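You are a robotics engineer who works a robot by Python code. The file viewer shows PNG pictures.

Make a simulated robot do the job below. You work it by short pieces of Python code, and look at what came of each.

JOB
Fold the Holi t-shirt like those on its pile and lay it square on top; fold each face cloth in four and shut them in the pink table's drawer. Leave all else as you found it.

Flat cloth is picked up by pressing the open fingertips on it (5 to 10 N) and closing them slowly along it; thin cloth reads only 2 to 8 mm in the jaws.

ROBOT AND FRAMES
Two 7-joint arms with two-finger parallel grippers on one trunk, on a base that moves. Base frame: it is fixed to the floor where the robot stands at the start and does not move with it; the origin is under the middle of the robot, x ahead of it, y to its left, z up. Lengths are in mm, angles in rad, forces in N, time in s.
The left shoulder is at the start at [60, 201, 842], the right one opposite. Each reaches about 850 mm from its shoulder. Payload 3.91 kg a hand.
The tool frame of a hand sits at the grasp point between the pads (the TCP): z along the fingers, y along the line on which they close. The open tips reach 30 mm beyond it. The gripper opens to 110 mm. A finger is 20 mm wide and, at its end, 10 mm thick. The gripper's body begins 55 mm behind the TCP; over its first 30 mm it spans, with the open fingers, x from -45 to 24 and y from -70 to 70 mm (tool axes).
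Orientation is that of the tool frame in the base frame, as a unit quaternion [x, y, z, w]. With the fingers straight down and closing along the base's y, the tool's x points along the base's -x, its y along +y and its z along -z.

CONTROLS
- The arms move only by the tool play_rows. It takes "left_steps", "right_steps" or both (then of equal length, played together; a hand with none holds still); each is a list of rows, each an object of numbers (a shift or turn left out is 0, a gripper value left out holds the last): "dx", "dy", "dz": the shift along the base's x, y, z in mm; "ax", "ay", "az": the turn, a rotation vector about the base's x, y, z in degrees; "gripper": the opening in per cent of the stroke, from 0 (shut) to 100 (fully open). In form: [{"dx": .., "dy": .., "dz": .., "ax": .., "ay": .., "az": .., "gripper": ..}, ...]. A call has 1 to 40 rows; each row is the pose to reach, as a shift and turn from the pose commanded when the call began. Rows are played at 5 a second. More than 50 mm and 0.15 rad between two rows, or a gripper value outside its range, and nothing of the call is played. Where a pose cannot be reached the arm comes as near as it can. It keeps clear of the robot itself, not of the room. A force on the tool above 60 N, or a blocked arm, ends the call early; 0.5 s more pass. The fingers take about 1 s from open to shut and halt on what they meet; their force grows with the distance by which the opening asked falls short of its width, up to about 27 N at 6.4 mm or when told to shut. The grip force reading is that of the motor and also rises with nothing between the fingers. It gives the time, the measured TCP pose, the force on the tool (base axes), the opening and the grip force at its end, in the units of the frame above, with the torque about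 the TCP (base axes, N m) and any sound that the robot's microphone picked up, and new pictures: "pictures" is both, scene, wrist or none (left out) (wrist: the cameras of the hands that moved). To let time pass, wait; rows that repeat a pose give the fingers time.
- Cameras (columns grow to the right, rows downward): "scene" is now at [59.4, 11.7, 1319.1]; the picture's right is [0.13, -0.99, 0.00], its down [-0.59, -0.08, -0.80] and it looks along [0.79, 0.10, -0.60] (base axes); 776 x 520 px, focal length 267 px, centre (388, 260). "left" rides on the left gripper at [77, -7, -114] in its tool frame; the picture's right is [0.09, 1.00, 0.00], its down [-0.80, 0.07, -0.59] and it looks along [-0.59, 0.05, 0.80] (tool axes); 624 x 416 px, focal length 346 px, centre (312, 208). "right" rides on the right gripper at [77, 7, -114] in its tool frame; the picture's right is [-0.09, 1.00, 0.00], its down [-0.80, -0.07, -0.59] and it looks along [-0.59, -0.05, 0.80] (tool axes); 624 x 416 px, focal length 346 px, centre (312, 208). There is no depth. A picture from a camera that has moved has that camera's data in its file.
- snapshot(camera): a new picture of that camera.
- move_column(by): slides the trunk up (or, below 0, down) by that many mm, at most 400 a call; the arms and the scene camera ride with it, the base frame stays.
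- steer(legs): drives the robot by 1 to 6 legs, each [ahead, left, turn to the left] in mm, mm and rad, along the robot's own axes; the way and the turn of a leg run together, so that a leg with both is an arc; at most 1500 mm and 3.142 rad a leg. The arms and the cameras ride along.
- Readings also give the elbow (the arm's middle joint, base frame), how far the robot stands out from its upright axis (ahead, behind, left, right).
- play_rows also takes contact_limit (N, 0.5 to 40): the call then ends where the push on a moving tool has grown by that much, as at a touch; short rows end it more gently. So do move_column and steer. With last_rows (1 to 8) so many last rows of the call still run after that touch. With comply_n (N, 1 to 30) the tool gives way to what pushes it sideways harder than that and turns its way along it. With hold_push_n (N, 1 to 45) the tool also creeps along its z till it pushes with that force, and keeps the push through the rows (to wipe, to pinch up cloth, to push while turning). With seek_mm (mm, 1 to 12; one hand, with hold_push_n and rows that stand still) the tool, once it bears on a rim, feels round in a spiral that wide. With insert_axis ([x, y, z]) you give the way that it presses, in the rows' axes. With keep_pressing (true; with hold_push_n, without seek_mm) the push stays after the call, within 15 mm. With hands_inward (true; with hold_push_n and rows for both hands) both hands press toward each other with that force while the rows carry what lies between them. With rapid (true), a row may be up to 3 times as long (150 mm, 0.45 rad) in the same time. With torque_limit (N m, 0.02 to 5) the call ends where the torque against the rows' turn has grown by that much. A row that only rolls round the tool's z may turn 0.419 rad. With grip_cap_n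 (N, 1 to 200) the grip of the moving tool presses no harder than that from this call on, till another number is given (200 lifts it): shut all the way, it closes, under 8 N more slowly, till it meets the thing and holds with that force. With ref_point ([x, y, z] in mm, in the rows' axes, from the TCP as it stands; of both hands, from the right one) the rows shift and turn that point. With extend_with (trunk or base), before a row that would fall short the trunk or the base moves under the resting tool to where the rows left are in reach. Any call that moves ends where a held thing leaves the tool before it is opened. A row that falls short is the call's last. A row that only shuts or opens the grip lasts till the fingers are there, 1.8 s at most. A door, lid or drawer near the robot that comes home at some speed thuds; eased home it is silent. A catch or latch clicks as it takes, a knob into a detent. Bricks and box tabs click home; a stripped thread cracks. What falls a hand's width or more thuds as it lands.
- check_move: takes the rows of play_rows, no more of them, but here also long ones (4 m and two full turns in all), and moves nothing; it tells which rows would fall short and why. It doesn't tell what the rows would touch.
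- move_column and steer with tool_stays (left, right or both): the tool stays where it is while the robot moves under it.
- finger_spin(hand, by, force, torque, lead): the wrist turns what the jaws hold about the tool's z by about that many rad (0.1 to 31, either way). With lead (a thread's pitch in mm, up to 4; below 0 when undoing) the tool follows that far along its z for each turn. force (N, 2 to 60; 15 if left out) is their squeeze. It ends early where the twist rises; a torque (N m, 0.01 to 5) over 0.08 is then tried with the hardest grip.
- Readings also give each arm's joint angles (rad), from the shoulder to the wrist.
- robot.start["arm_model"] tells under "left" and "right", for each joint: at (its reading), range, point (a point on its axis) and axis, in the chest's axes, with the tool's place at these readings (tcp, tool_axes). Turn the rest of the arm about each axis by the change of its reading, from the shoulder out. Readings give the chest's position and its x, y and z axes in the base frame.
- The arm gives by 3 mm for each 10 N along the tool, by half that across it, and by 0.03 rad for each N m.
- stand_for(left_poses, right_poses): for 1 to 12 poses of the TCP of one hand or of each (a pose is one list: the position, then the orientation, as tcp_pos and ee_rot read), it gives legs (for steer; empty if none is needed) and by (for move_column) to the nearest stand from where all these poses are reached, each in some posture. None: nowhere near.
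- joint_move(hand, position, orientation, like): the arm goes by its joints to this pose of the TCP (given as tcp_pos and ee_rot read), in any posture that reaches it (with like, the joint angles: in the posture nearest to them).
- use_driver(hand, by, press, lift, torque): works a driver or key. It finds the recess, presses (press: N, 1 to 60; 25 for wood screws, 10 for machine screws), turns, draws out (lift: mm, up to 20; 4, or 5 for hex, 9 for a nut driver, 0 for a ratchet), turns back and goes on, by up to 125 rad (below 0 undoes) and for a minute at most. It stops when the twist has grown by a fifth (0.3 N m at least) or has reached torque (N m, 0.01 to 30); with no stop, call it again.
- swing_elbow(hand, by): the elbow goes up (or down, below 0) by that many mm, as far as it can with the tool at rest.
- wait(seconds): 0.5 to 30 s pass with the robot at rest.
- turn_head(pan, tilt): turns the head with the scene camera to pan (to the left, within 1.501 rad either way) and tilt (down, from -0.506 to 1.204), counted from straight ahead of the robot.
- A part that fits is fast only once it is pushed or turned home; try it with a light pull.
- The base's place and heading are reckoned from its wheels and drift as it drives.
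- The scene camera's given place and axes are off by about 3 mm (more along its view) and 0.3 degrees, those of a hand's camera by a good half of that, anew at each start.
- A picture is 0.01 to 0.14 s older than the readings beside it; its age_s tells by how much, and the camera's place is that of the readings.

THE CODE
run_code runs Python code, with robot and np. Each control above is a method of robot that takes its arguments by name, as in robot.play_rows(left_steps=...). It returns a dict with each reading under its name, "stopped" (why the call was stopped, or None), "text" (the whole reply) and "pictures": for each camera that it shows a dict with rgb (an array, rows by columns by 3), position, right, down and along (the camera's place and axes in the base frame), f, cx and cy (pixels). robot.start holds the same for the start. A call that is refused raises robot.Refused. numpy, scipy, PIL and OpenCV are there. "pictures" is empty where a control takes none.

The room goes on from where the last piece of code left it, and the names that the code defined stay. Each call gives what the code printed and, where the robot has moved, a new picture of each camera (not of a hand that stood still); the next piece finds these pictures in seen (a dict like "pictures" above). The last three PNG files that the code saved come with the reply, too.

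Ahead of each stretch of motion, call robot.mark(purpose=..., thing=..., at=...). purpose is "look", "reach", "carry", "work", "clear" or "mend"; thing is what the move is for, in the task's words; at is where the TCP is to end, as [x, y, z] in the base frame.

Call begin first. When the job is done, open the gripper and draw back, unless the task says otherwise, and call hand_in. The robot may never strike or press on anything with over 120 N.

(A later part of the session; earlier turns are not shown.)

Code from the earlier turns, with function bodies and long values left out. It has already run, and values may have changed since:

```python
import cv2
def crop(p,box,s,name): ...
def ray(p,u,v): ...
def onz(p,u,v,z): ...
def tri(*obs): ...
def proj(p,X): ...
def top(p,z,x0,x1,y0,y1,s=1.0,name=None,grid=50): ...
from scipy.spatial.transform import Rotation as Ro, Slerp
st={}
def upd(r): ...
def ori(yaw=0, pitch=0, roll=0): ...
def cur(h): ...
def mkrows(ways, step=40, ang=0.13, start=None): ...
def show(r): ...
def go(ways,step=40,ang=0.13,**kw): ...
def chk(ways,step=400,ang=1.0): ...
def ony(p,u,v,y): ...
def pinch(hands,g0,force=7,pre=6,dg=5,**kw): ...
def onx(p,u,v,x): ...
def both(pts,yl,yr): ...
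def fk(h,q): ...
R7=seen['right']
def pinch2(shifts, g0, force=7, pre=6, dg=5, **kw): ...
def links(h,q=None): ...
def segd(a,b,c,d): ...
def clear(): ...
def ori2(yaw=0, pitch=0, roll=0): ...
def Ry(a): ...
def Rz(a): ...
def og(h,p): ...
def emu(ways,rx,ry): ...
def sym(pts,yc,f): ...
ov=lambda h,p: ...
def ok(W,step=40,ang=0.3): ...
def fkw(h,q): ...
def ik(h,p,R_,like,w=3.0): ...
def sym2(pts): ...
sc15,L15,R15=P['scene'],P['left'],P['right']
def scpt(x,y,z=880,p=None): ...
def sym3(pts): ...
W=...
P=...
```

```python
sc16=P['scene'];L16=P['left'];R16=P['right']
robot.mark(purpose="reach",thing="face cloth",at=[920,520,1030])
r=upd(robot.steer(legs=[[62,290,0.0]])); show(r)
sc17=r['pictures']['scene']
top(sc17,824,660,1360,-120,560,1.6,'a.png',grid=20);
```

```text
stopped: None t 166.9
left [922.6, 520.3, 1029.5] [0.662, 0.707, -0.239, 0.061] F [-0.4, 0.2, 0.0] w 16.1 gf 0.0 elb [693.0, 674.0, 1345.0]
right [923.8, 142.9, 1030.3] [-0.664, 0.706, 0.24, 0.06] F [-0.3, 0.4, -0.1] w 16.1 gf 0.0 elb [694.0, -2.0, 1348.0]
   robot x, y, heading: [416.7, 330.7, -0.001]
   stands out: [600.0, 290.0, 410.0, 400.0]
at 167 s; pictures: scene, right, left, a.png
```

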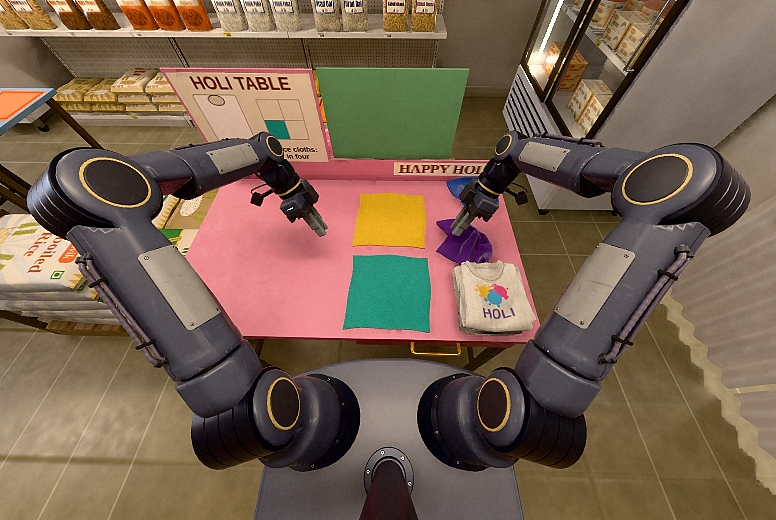

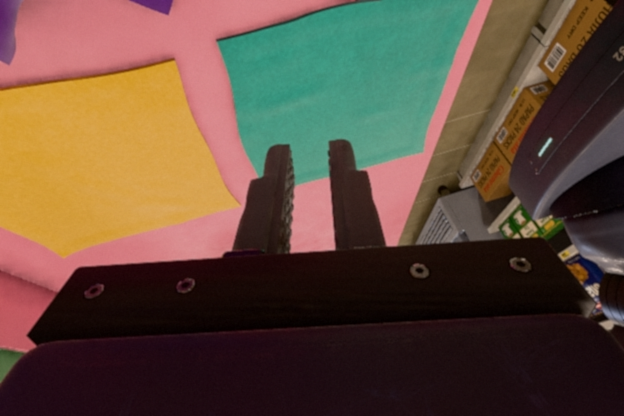

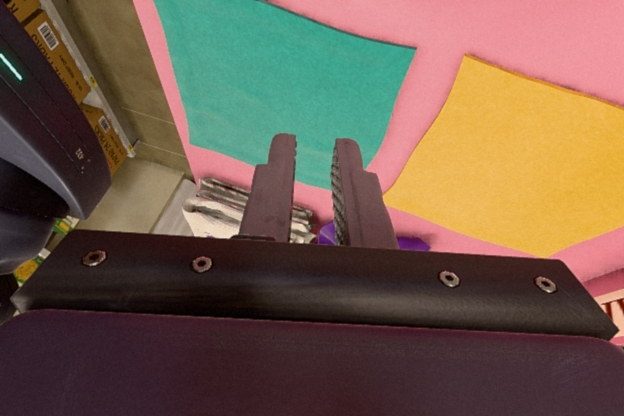

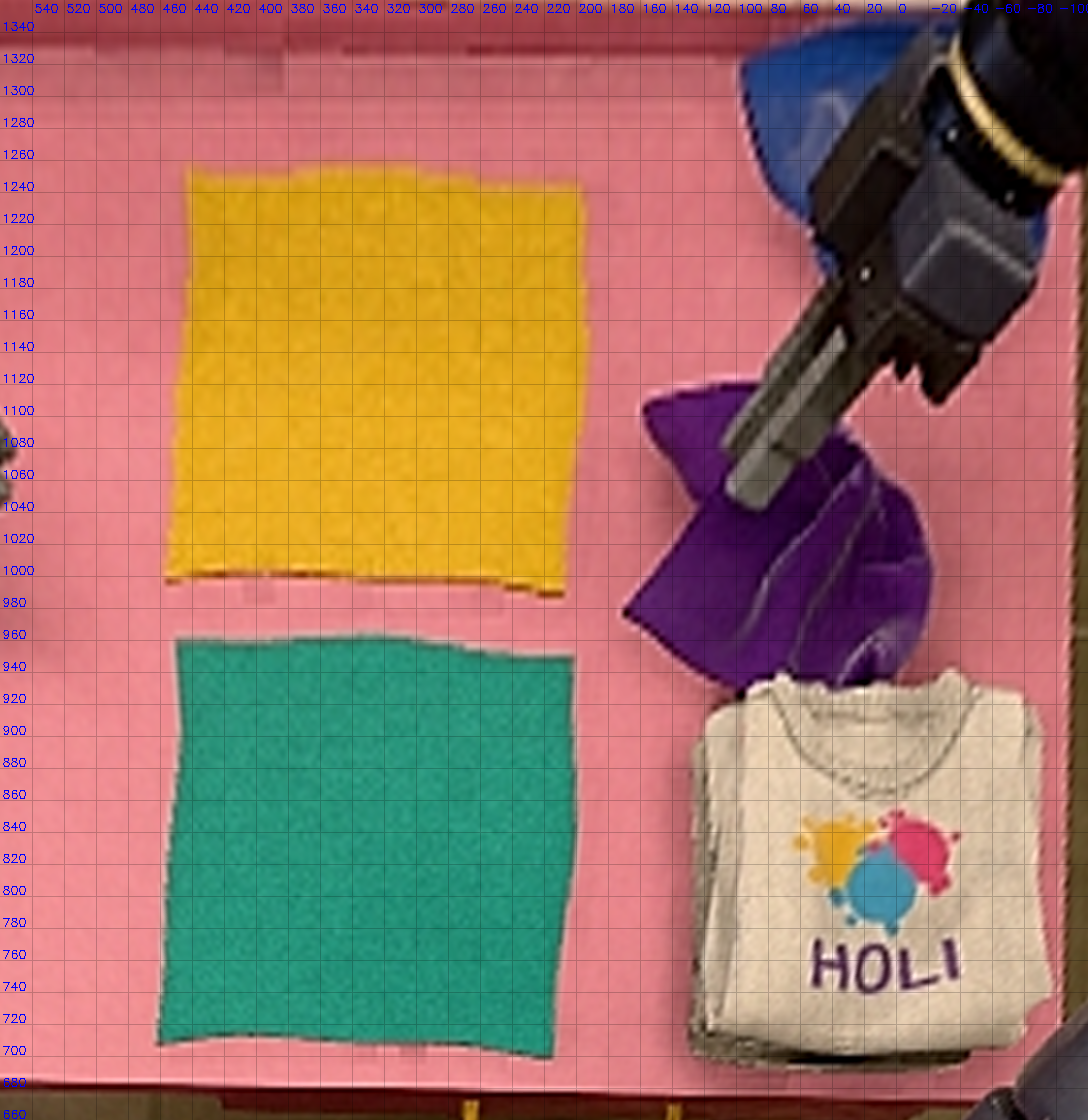

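```python
robot.mark(purpose="reach",thing="face cloth",at=[943,432,862])
W={'left':[([940,445,915],ori(-90,0),24),([943,432,864],ori(-90,0),24,18)],
   'right':[([932,210,925],ori(90,0),24),([933,220,864],ori(90,0),24,18)]}
if ok(W,60):
    r=go(W,35,0.12,pictures='both'); P=r['pictures']
    top(P['left'],825,860,1020,380,500,6,'a.png',grid=10)
    top(P['right'],825,860,1020,160,280,6,'b.png',grid=10)
```

```text
every row is in reach
stopped: None t 169.2
left [942.7, 431.9, 863.9] [0.708, 0.706, -0.001, 0.0] F [-0.7, 0.0, 0.1] w 26.0 gf 0.0 elb [767.0, 550.0, 1302.0]
right [933.0, 220.4, 863.7] [-0.706, 0.708, 0.0, 0.001] F [-0.4, 0.1, 0.5] w 26.0 gf 0.0 elb [761.0, 114.0, 1311.0]
   left joints allow a turn about the tool's z of: [2.269, -5.061]
   right joints allow a turn about the tool's z of: [5.061, -2.269]
   robot x, y, heading: [416.7, 330.8, -0.001]
   stands out: [580.0, 290.0, 290.0, 290.0]
at 169 s; pictures: scene, right, left, a.png, b.png
```

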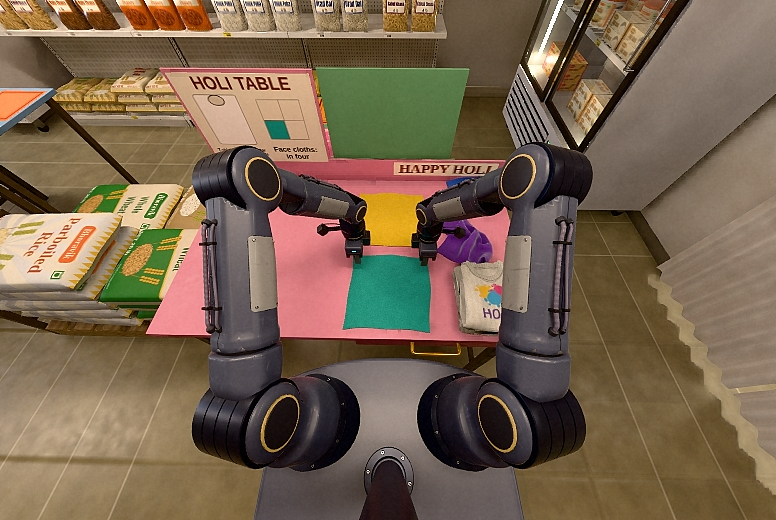

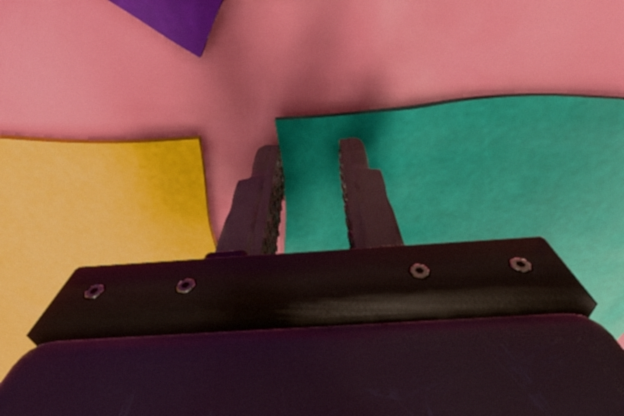

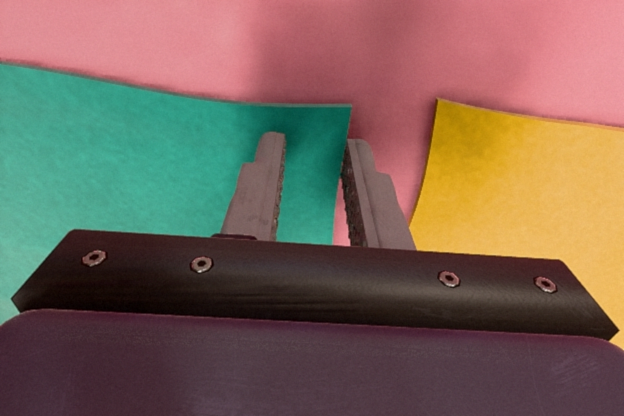

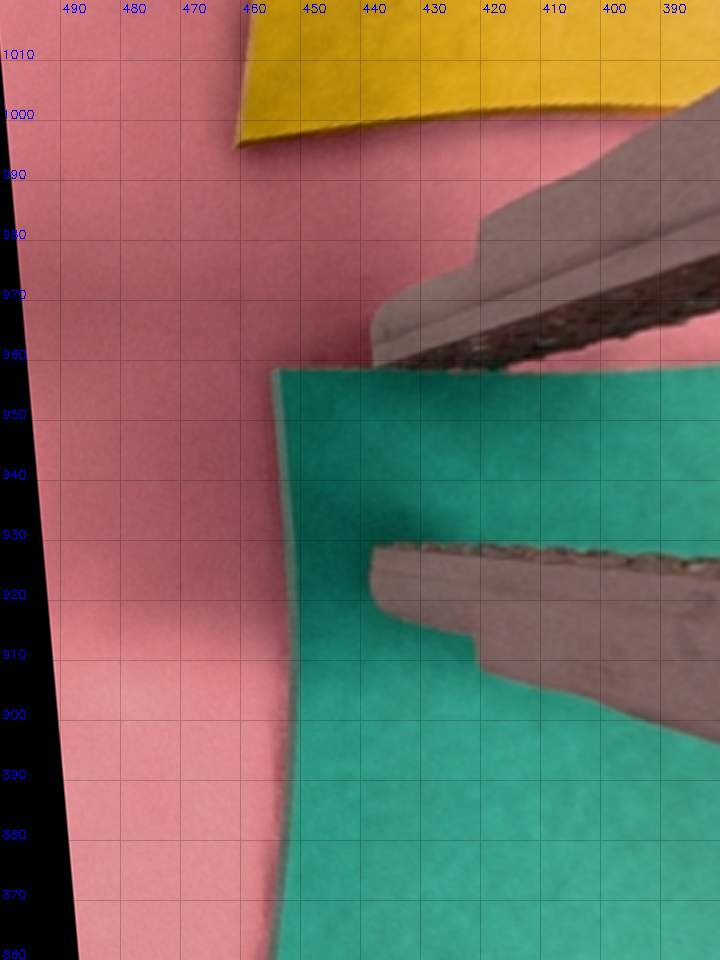

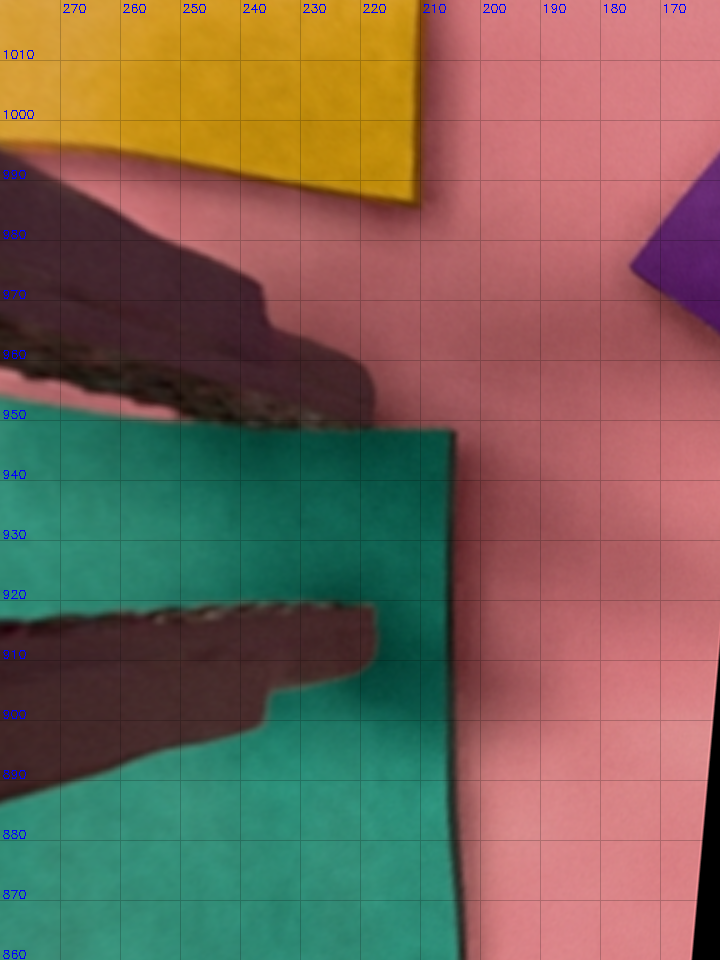

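```python
robot.mark(purpose="work",thing="face cloth",at=[930,436,853])
r=go({'left':[([940,435,856],ori(-90,0),24)],'right':[([930,222,856],ori(90,0),24)]},10)
r=pinch2({'left':(-11,0),'right':(-11,0)},24,pre=6,pictures='wrist')
```

```text
stopped: None t 169.8
left [939.7, 434.8, 856.0] [0.708, 0.706, -0.001, 0.0] F [-0.6, 0.3, 0.2] w 26.0 gf 0.2 elb [769.0, 551.0, 1299.0]
right [929.6, 221.2, 856.7] [-0.706, 0.708, 0.0, 0.001] F [-0.1, 0.1, 0.3] w 26.0 gf 0.0 elb [763.0, 116.0, 1308.0]
   left joints allow a turn about the tool's z of: [2.269, -5.061]
   right joints allow a turn about the tool's z of: [5.061, -2.269]
   robot x, y, heading: [416.7, 330.8, -0.001]
   stands out: [580.0, 290.0, 290.0, 290.0]
stopped: None t 172.9
left [930.4, 434.5, 853.6] [0.708, 0.706, 0.002, 0.0] F [1.4, -1.2, 6.0] w 0.0 gf 21.2 elb [767.0, 548.0, 1302.0]
right [920.6, 222.1, 853.7] [0.709, -0.705, 0.001, -0.001] F [2.5, 0.7, 6.8] w 7.4 gf 18.6 elb [762.0, 118.0, 1310.0]
   left joints allow a turn about the tool's z of: [2.443, -5.061]
   right joints allow a turn about the tool's z of: [5.061, -2.443]
   robot x, y, heading: [416.8, 330.8, -0.001]
   stands out: [570.0, 290.0, 290.0, 290.0]
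at 173 s; pictures: scene, right, left
```

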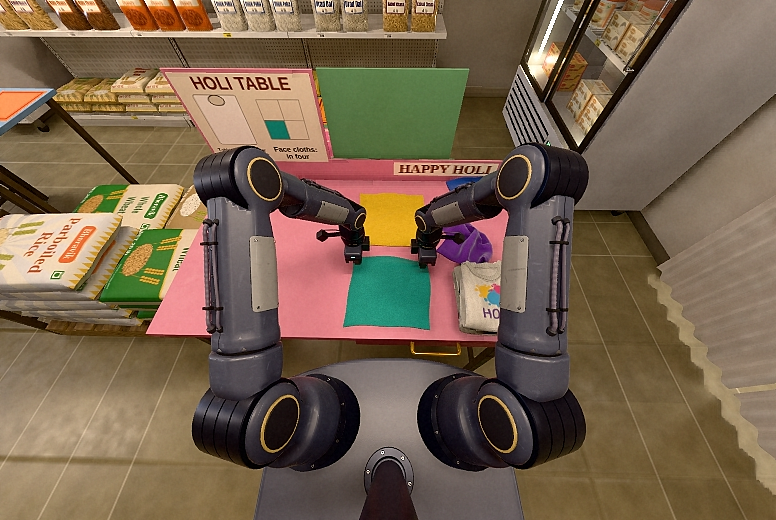

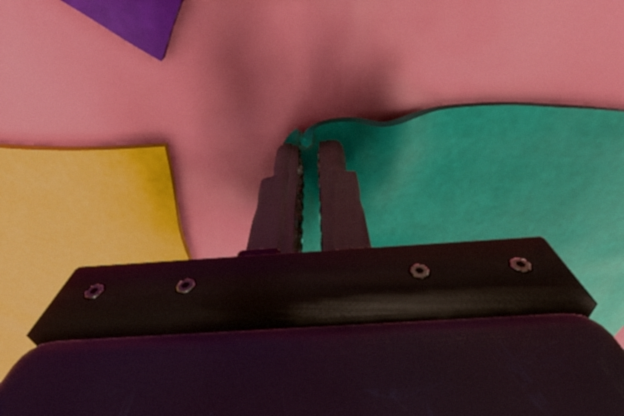

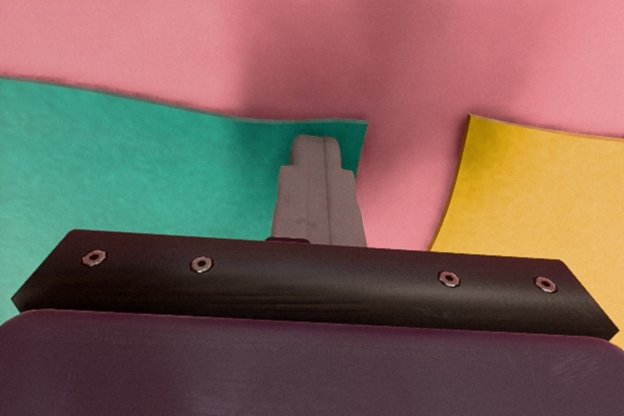

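```python
Lx=r['pictures']['left']; print(onz(Lx,367,123,825),onz(Lx,358,170,825))
e=onz(Lx,363,145,825)[0]
robot.mark(purpose="mend",thing="face cloth",at=[float(e-26),435,853])
r=go({'left':[([930,435,861],ori(-90,0),0,8),([e-20,435,861],ori(-90,0),34,4),([e-26,435,860],ori(-90,0),34,2),([e-26,435,856.5],ori(-90,0),34,4)]})
r=pinch2({'left':(0,0)},34,force=8,pre=5,pictures='wrist')
```

```text
[952.8  453.42 825.  ] [952.75 429.81 825.  ]
stopped: None t 174.6
left [925.9, 435.7, 854.2] [0.705, 0.709, -0.001, -0.003] F [-1.0, -0.1, 2.1] w 37.0 gf 0.0 elb [766.0, 549.0, 1303.9]
right [919.7, 221.7, 853.8] [0.709, -0.705, 0.001, -0.001] F [2.0, 1.0, 6.6] w 7.4 gf 19.3 elb [762.0, 118.0, 1310.0]
   left joints allow a turn about the tool's z of: [2.443, -5.061]
   robot x, y, heading: [416.7, 330.8, -0.001]
   stands out: [560.0, 290.0, 290.0, 290.0]
stopped: None t 179.2
left [926.4, 435.3, 853.1] [0.704, 0.71, 0.0, 0.0] F [0.4, 0.6, 8.4] w 4.2 gf 27.4 elb [766.0, 549.0, 1303.0]
right [919.6, 221.7, 853.7] [0.709, -0.705, 0.0, 0.0] F [1.8, 0.7, 6.9] w 7.4 gf 19.0 elb [762.0, 118.0, 1310.0]
   left joints allow a turn about the tool's z of: [2.443, -5.061]
   robot x, y, heading: [416.7, 330.8, -0.001]
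   stands out: [560.0, 290.0, 290.0, 290.0]
at 179 s; pictures: scene, left
```

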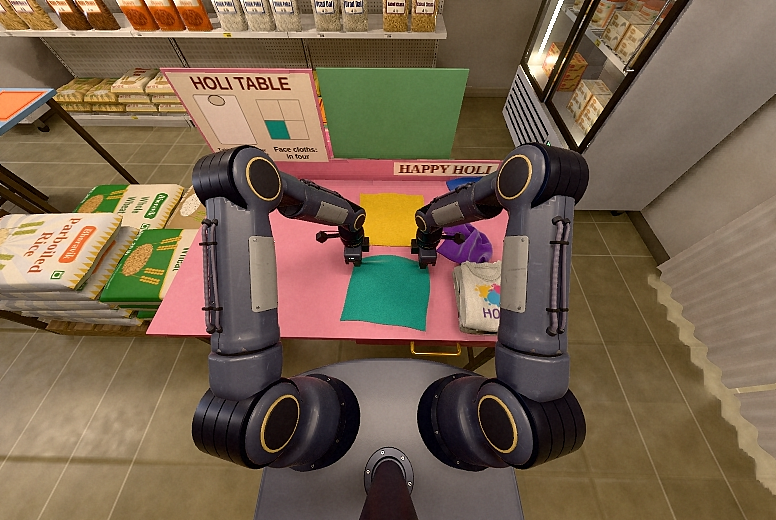

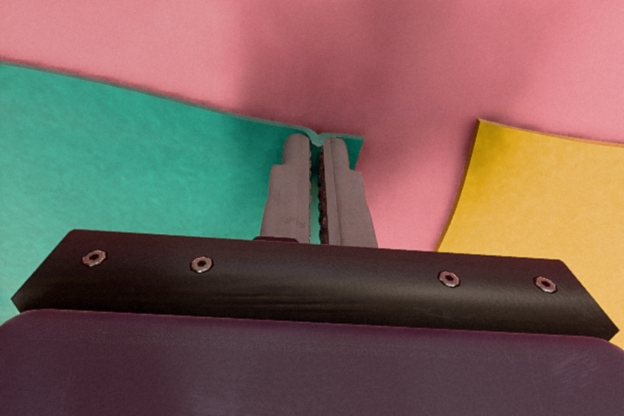

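```python
sc18=seen['scene']
def mask(p,col):
    hsv=cv2.cvtColor(np.ascontiguousarray(p['rgb']),cv2.COLOR_RGB2HSV); H,S_,V=[hsv[...,i].astype(int) for i in range(3)]
    lo,hi=dict(teal=(65,98),yellow=(16,30),purple=(125,152),blue=(100,122))[col]
    return ((H>=lo)&(H<=hi)&(S_>(150 if col=='yellow' else 90))&(V>50)).astype(np.uint8)
top(sc18,825,680,1000,170,500,3.2,'a.png',grid=10);
```

```text
at 179 s; pictures: a.png
```

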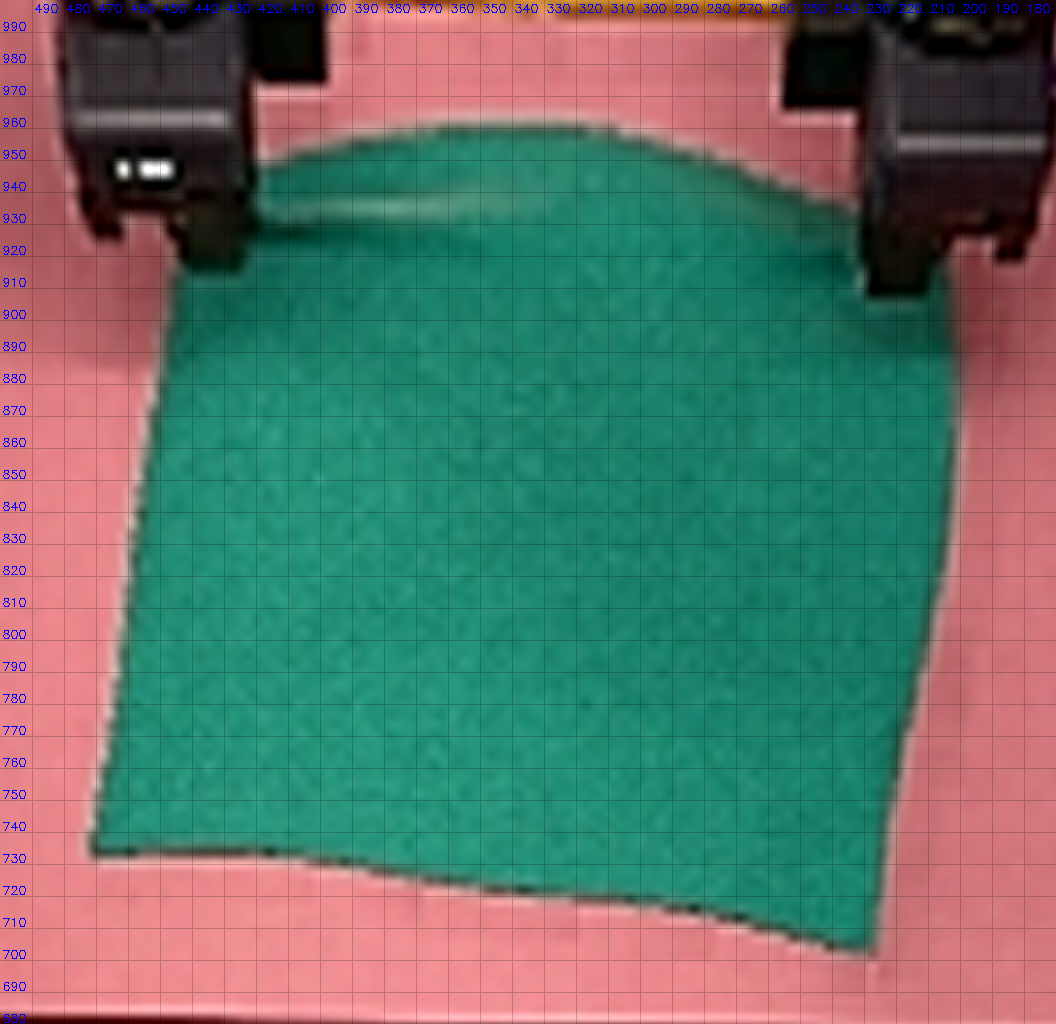

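```python
def arc(p0,p1,o0,o1,hk=0.9,zend=862,n=7,hmin=0):
    # half-ellipse from p0 to p1 (x,y), orientations o0,o1 as (yaw,pitch,roll) for f
    p0=np.array(p0,float);p1=np.array(p1,float);R_=np.linalg.norm(p1-p0)/2; H=max(R_*hk,hmin); out=[]
    for k in range(1,n+1):
        a=np.pi*k/n; f=(1-np.cos(a))/2
        if k==1: f=max(f,0.06)
        xy=p0+(p1-p0)*f; z=853+(zend-853)*f+H*np.sin(a)
        out.append(([xy[0],xy[1],z],Slerp([0,1],Ro.concatenate([o0,o1]))(k/n),None,18))
    return out
robot.mark(purpose="work",thing="face cloth",at=[786,445,863])
W={'left':arc((926,435),(786,446),ori(-90,0),Rz(-7)*ori(-90,20),zend=863,hmin=68),'right':arc((920,222),(731,240),ori(90,0),Rz(-7)*ori(90,20),zend=863,hk=0.85)}
if ok(W,60):
    r=go(W,pictures='both'); P=r['pictures']
    top(P['scene'],826,680,1000,170,500,3.2,'a.png',grid=10);
```

```text
every row is in reach
stopped: None t 184.7
left [784.9, 446.0, 860.4] [0.739, 0.651, 0.115, 0.13] F [-0.1, -0.2, 0.9] w 4.1 gf 26.8 elb [699.0, 446.0, 1365.0]
right [730.1, 239.9, 860.7] [-0.652, 0.739, -0.128, 0.115] F [0.2, -0.1, 2.3] w 3.2 gf 26.5 elb [593.0, 372.0, 1332.0]
   left joints allow a turn about the tool's z of: [0.0, -6.283]
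   right joints allow a turn about the tool's z of: [0.524, -0.175]
   robot x, y, heading: [416.7, 330.8, -0.001]
   stands out: [400.0, 290.0, 300.0, 290.0]
at 185 s; pictures: scene, right, left, a.png
```

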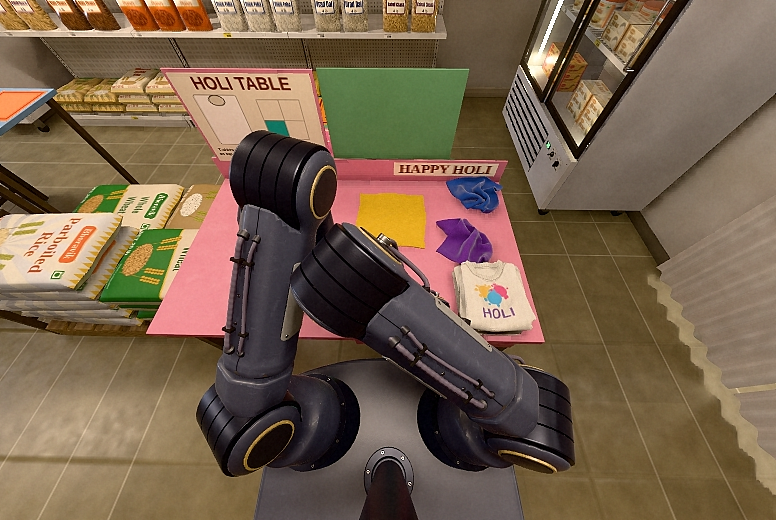

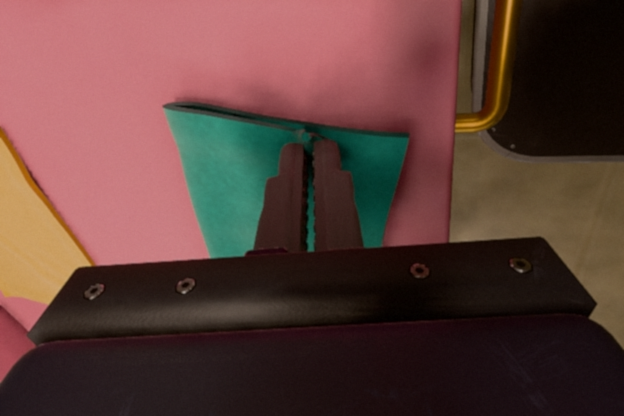

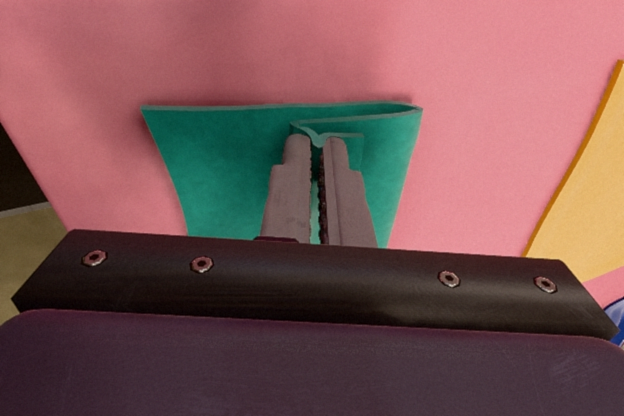

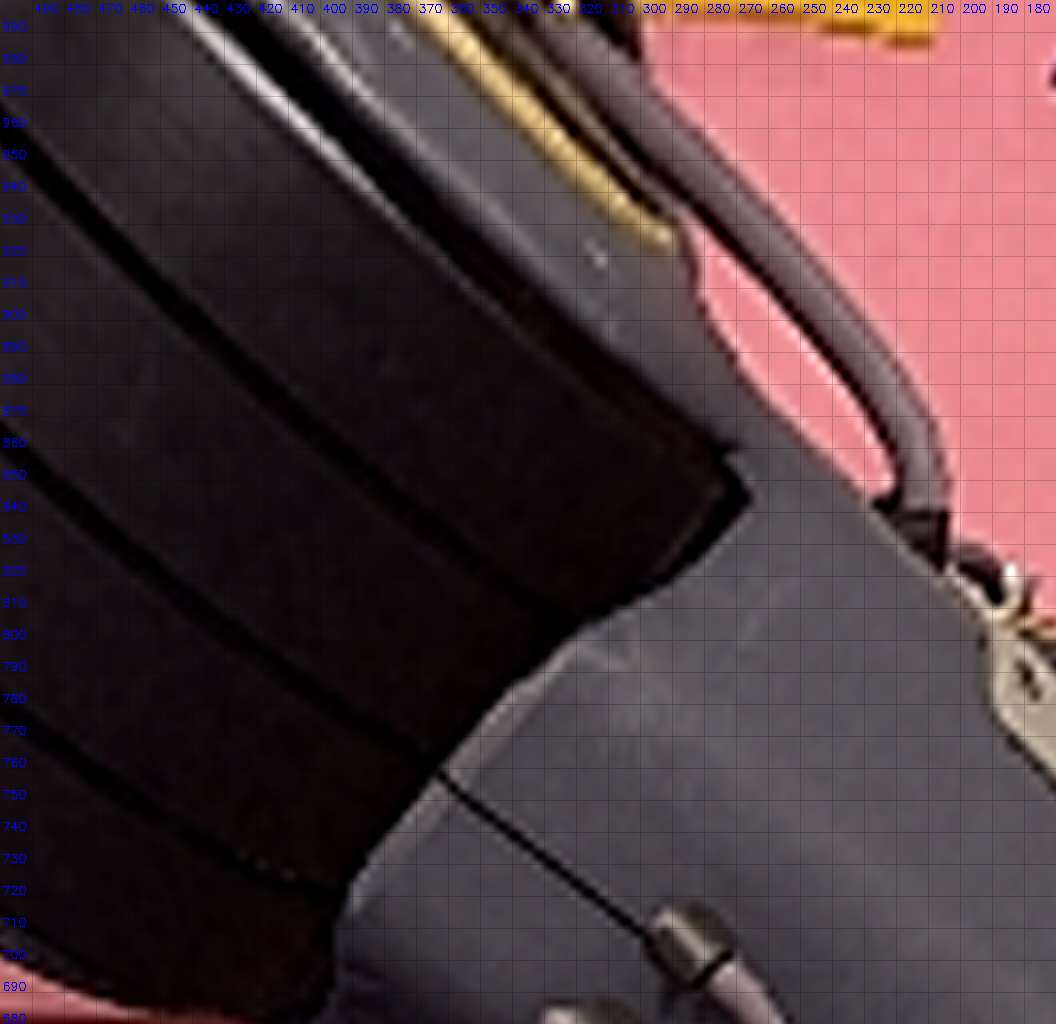

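```python
print(clear(),st['left_joint angles'],st['right_joint angles'])
top(P['left'],826,690,900,380,500,5,'a.png',grid=10)
top(P['right'],826,680,890,180,300,5,'b.png',grid=10);
```

```text
[112, 112, 315, 131, 131, 214, 306, 202, 213] [-0.654, 0.944, -0.463, 2.337, 0.113, -0.307, -1.463] [-1.211, 1.222, -0.754, 2.445, -0.515, -0.386, -0.155]
at 185 s; pictures: a.png, b.png
```

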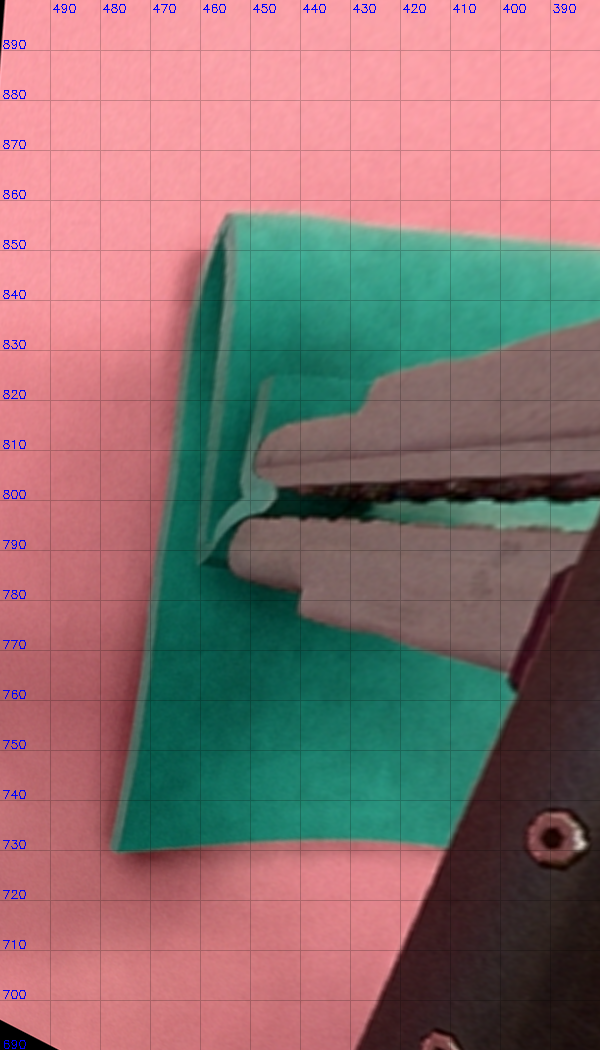

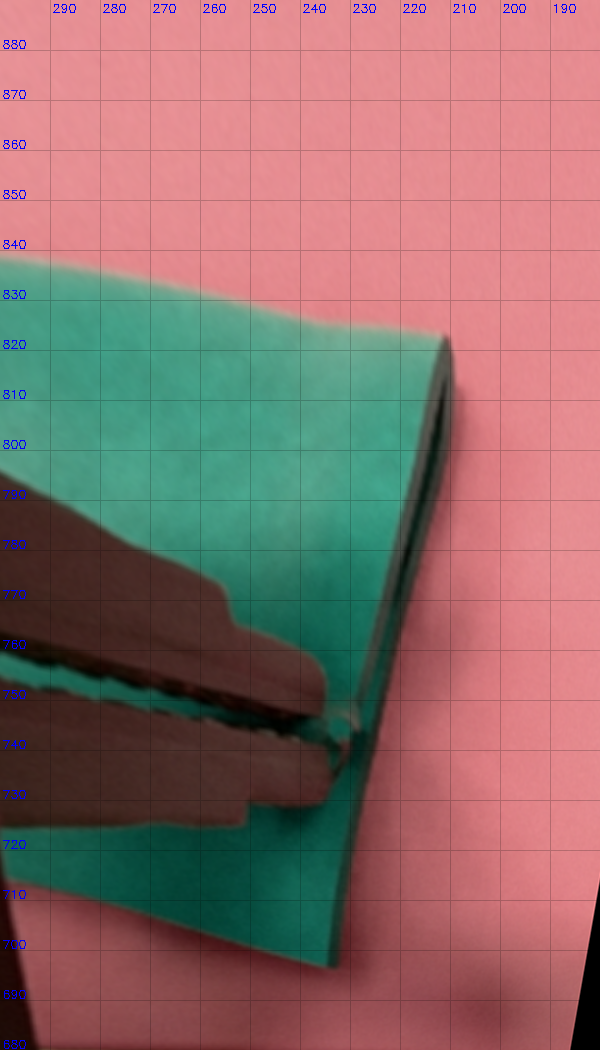

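```python
robot.mark(purpose="clear",thing="face cloth",at=[797,446,866])
W={'left':[([790,446,864],Rz(-7)*ori(-90,10),20,3),([797,446,867],Rz(-7)*ori(-90,0),56,3),([797,446,867.5],Rz(-7)*ori(-90,0),56,.3)],
   'right':[([734,240,863],Rz(-7)*ori(90,10),20,3),([738,240,864],Rz(-7)*ori(90,0),24,3),([738,240,864.5],Rz(-7)*ori(90,0),24,.3)]}
if ok(W,60):
    r=go(W,pictures='wrist'); P=r['pictures']; print(clear())
```

```text
every row is in reach
stopped: None t 186.3
left [796.8, 445.9, 866.9] [0.75, 0.662, -0.001, -0.003] F [-0.7, 0.2, 0.0] w 62.0 gf 0.1 elb [701.0, 466.0, 1369.0]
right [738.2, 239.9, 864.5] [-0.664, 0.748, -0.002, -0.001] F [0.1, -0.2, 0.5] w 26.7 gf 0.1 elb [704.0, 172.0, 1373.0]
   left joints allow a turn about the tool's z of: [2.618, -5.061]
   right joints allow a turn about the tool's z of: [5.236, -3.142]
   robot x, y, heading: [416.7, 330.8, -0.001]
   stands out: [440.0, 290.0, 300.0, 300.0]
[294, 286, 344, 293, 213, 213, 396, 213, 213]
at 186 s; pictures: scene, right, left
```

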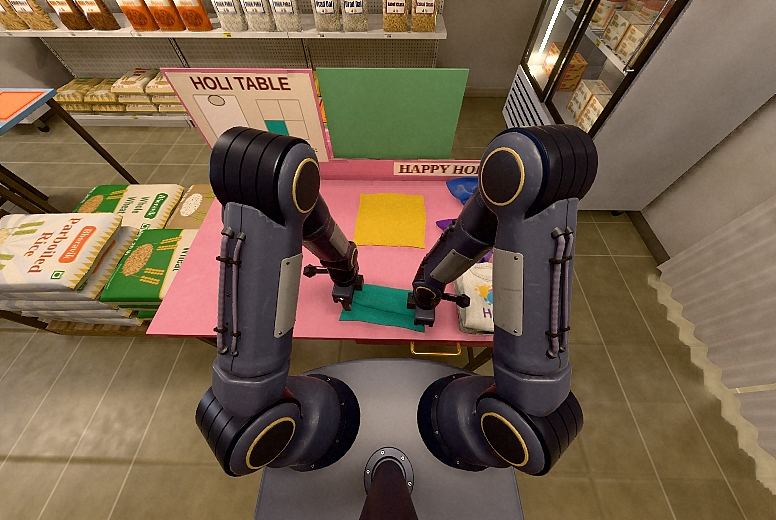

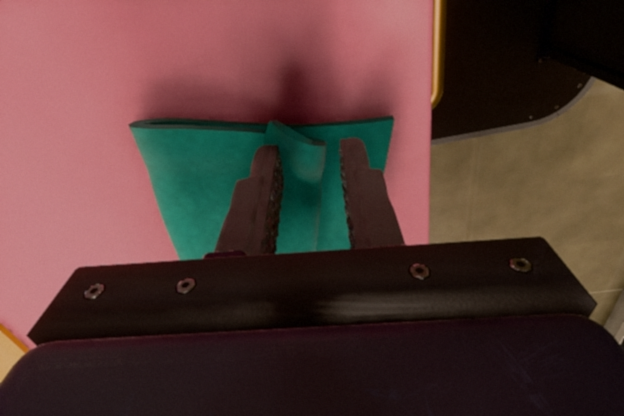

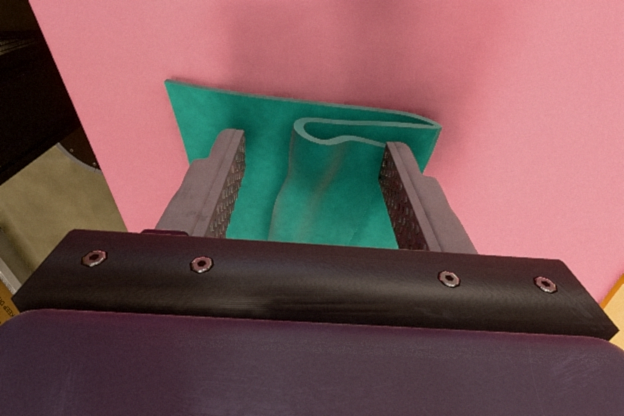

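```python
robot.mark(purpose="work",thing="face cloth",at=[716,450,860])
W={'left':[([798,444,861],Rz(-7)*ori(-90,0),56,4),([760,448,860],Rz(-7)*ori(-90,0),40,10),([718,452,860],Rz(-7)*ori(-90,0),24,10),([730,470,930],Rz(-7)*ori(-90,-5),34,25)],
   'right':[([742,240,863],Rz(-7)*ori(90,-8),24,4),([718,243,863],Rz(-7)*ori(90,-10),24,10),([692,246,863],Rz(-7)*ori(90,-10),24,10),([720,225,960],Rz(-7)*ori(90,-10),34,25)]}
if ok(W,60):
    r=go(W,pictures='both'); P=r['pictures']; print(clear())
    top(P['scene'],827,680,1000,170,500,3.2,'a.png',grid=10);
```

```text
every row is in reach
stopped: None t 190.0
left [730.4, 470.0, 930.4] [0.748, 0.663, -0.027, -0.029] F [-0.9, 0.1, -0.1] w 37.2 gf 0.1 elb [629.0, 497.0, 1424.0]
right [719.5, 224.7, 959.3] [-0.658, 0.748, 0.065, -0.058] F [0.2, 0.2, 0.0] w 37.8 gf 0.0 elb [648.0, 59.0, 1407.0]
   left joints allow a turn about the tool's z of: [2.618, -5.585]
   right joints allow a turn about the tool's z of: [5.061, -2.967]
   robot x, y, heading: [416.7, 330.8, -0.001]
   stands out: [390.0, 290.0, 300.0, 340.0]
[400, 372, 372, 407, 249, 247, 422, 249, 245]
at 190 s; pictures: scene, right, left, a.png
```

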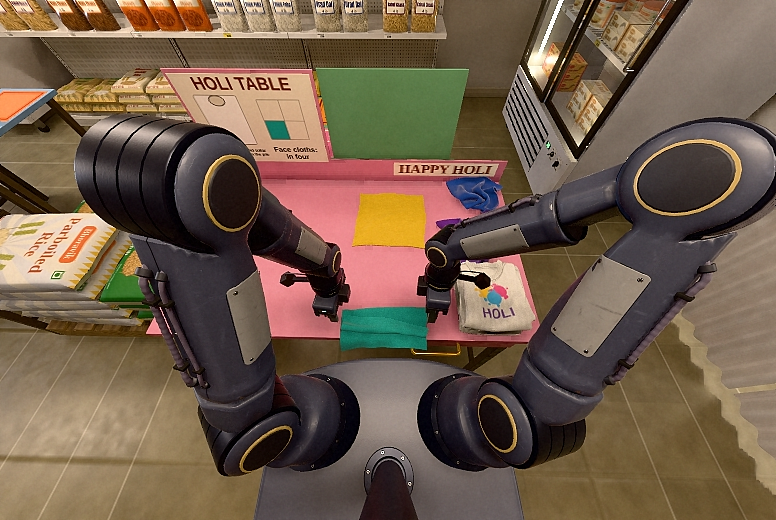

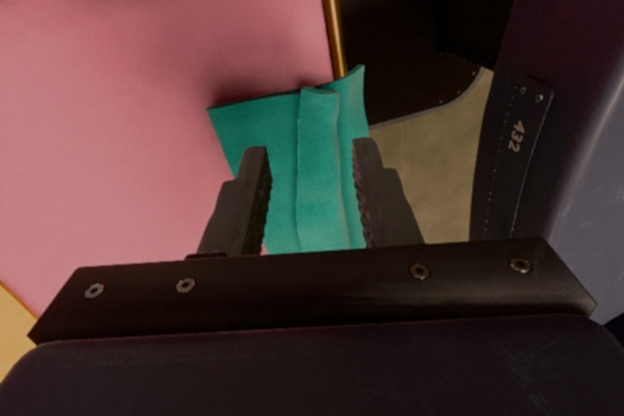

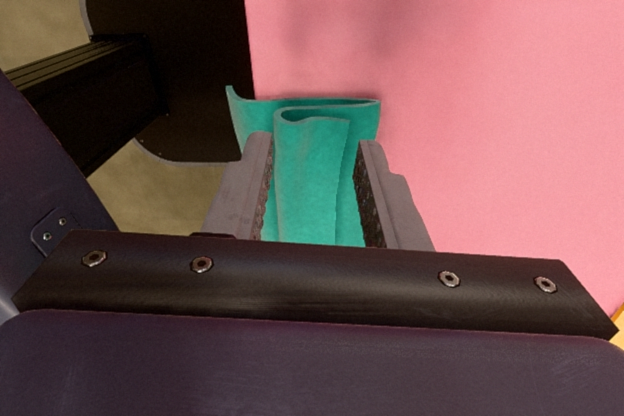

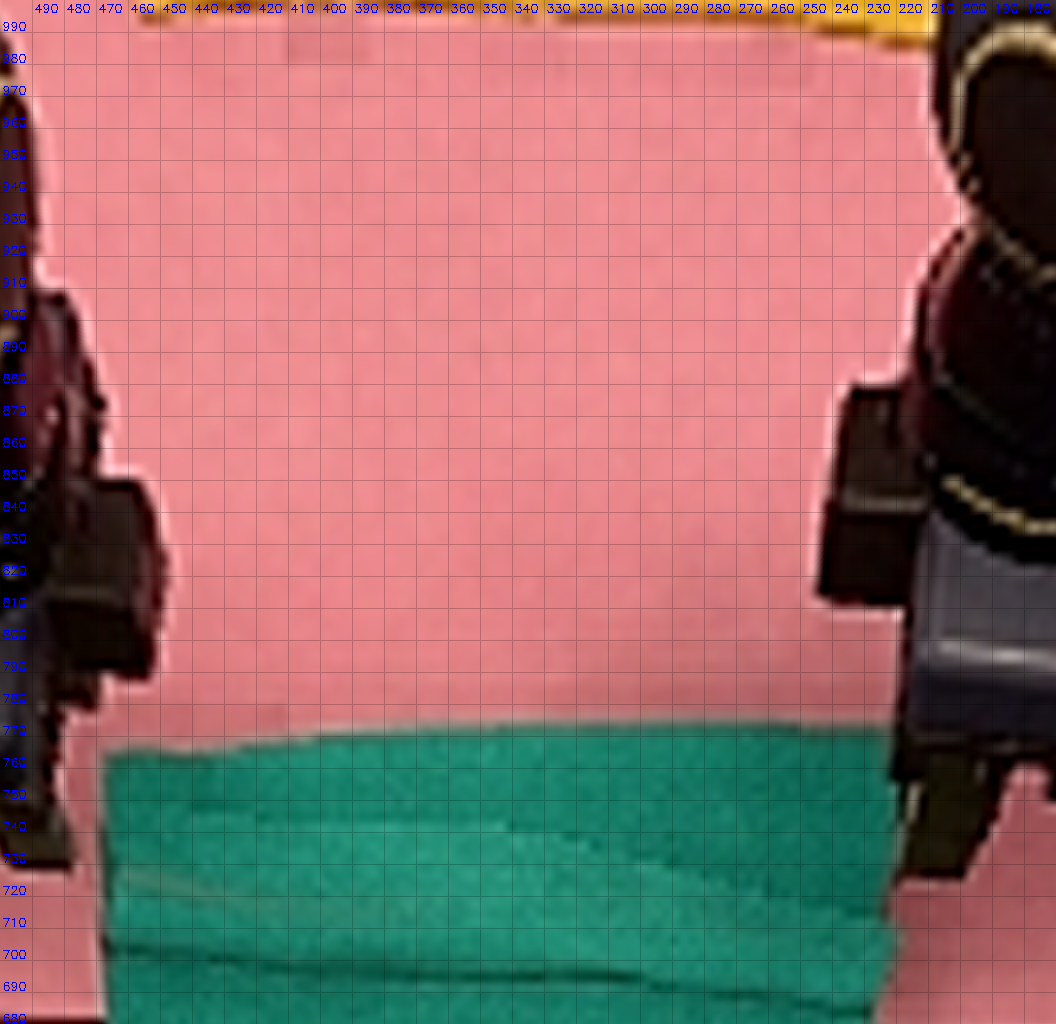

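```python
top(P['left'],833,620,820,330,500,5,'a.png',grid=10)
top(P['right'],833,620,820,190,360,5,'b.png',grid=10)
crop(P['scene'],(330,295,440,360),10,'c.png')
```

```text
at 190 s; pictures: a.png, b.png, c.png
```

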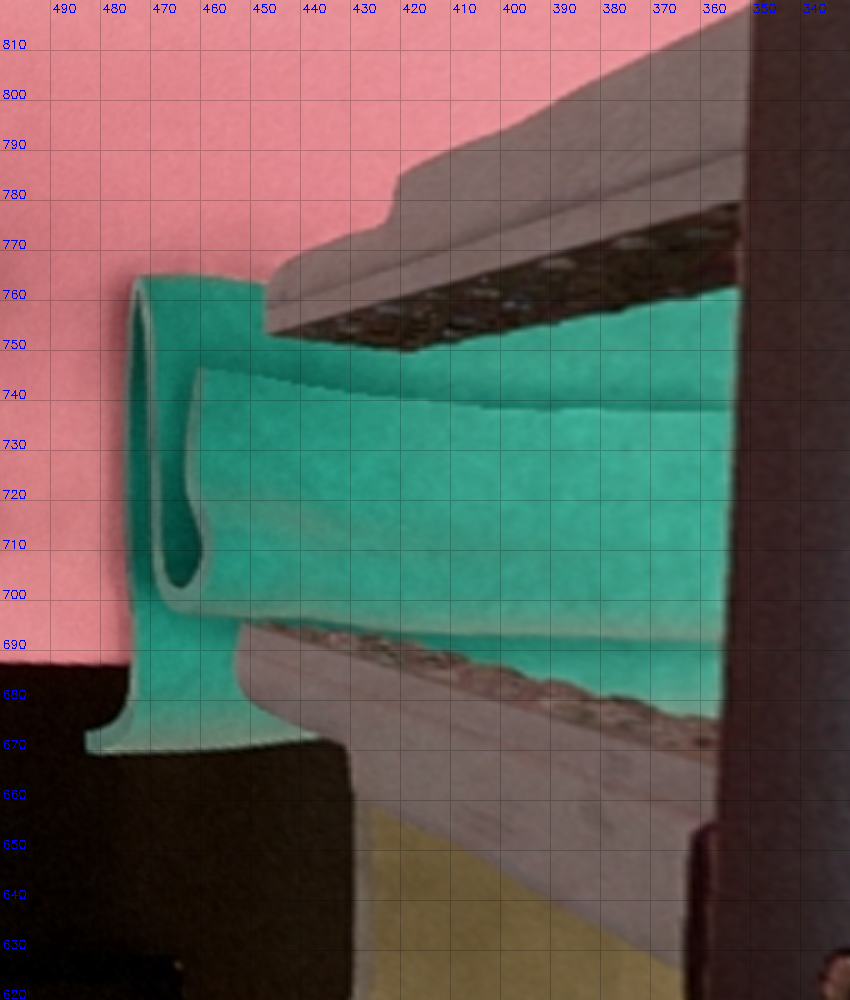

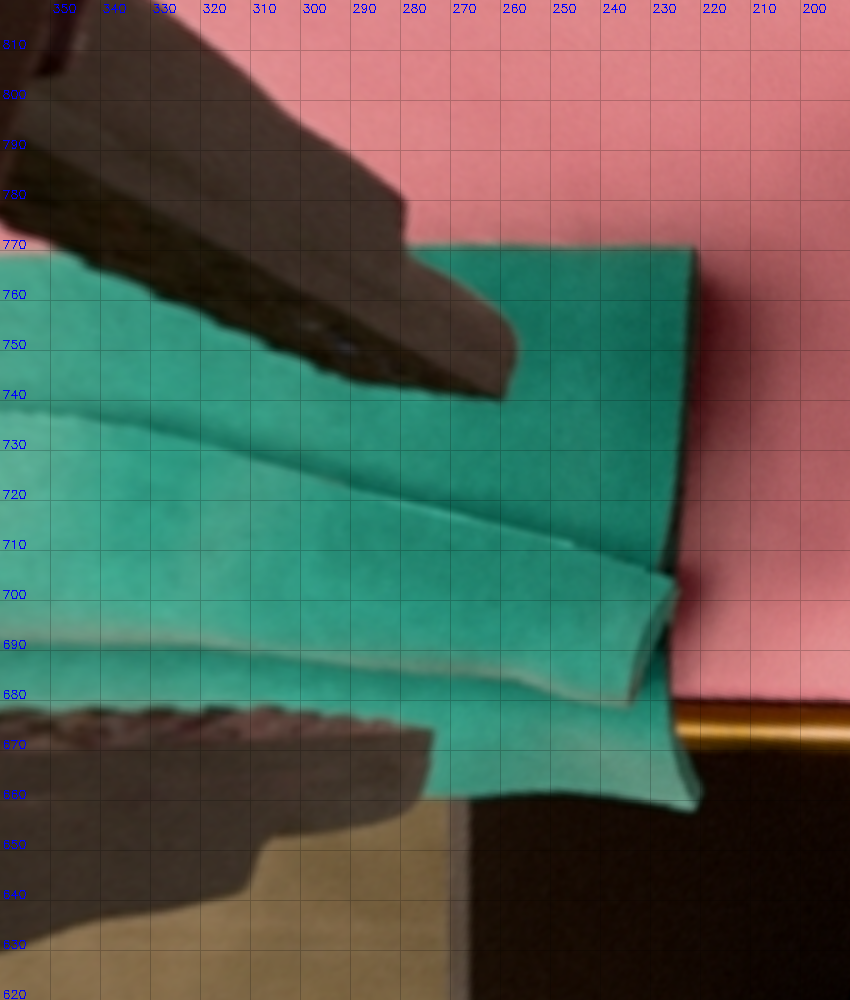

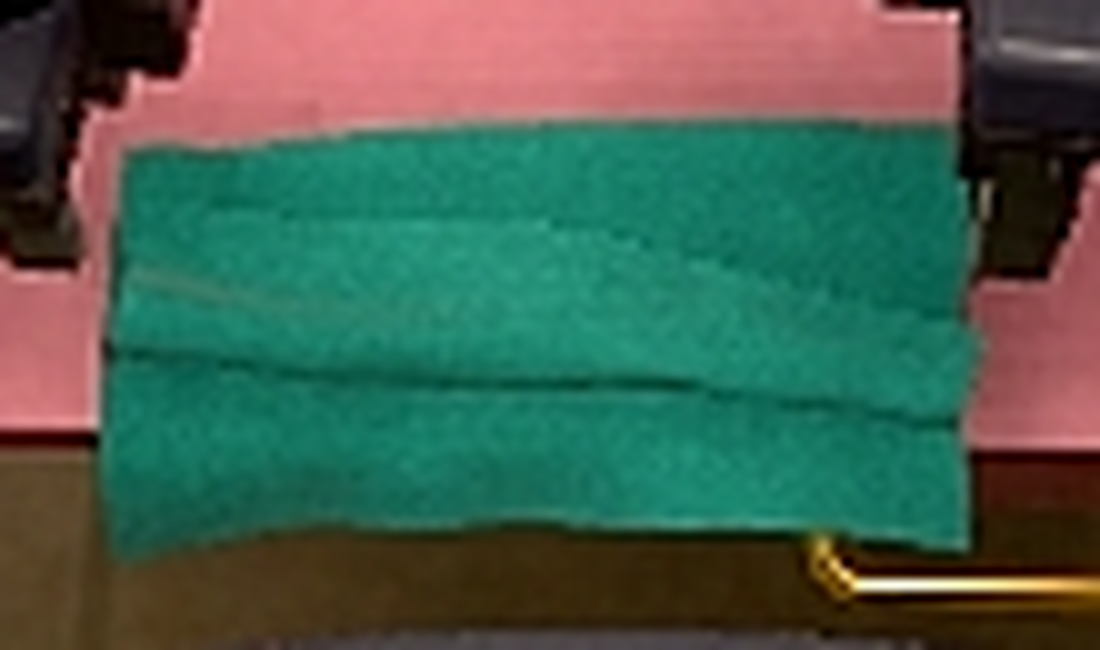

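```python
robot.mark(purpose="mend",thing="face cloth",at=[779,425,859])
W={'left':[([741,425,885],ori(-90,-10),18),([741,425,862],ori(-90,-10),18,10)],
   'right':[([723,280,885],ori(90,-10),18),([723,280,862],ori(90,-10),18,10)]}
if ok(W,60):
    r=go(W,30); print(clear())
    rows=[dict(dx=0.0) for _ in range(7)]
    r=upd(robot.play_rows(left_steps=rows,right_steps=rows,hold_push_n=5,pictures='wrist')); show(r)
```

```text
every row is in reach
stopped: None t 191.8
left [740.8, 425.1, 862.0] [0.706, 0.702, -0.063, -0.061] F [-0.7, 0.2, 0.9] w 20.2 gf 0.2 elb [699.0, 451.0, 1366.0]
right [723.2, 280.2, 862.2] [0.704, -0.704, -0.062, 0.061] F [0.2, 0.3, 0.8] w 19.7 gf 0.1 elb [736.0, 144.0, 1345.0]
   left joints allow a turn about the tool's z of: [2.793, -4.538]
   right joints allow a turn about the tool's z of: [4.712, -2.967]
   robot x, y, heading: [416.7, 330.8, -0.001]
   stands out: [400.0, 290.0, 300.0, 290.0]
[310, 289, 323, 304, 146, 146, 372, 146, 146]
stopped: None t 193.5
left [740.3, 425.1, 858.9] [0.706, 0.703, -0.062, -0.061] F [0.7, 0.8, 4.9] w 20.2 gf 0.6 elb [701.0, 450.0, 1364.0]
right [722.9, 280.2, 859.3] [-0.704, 0.705, 0.062, -0.06] F [0.4, 0.0, 4.4] w 19.7 gf 0.0 elb [737.0, 146.0, 1343.0]
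   left joints allow a turn about the tool's z of: [2.793, -4.538]
   right joints allow a turn about the tool's z of: [4.712, -2.967]
   robot x, y, heading: [416.7, 330.8, -0.001]
   stands out: [400.0, 290.0, 300.0, 290.0]
at 193 s; pictures: scene, right, left
```

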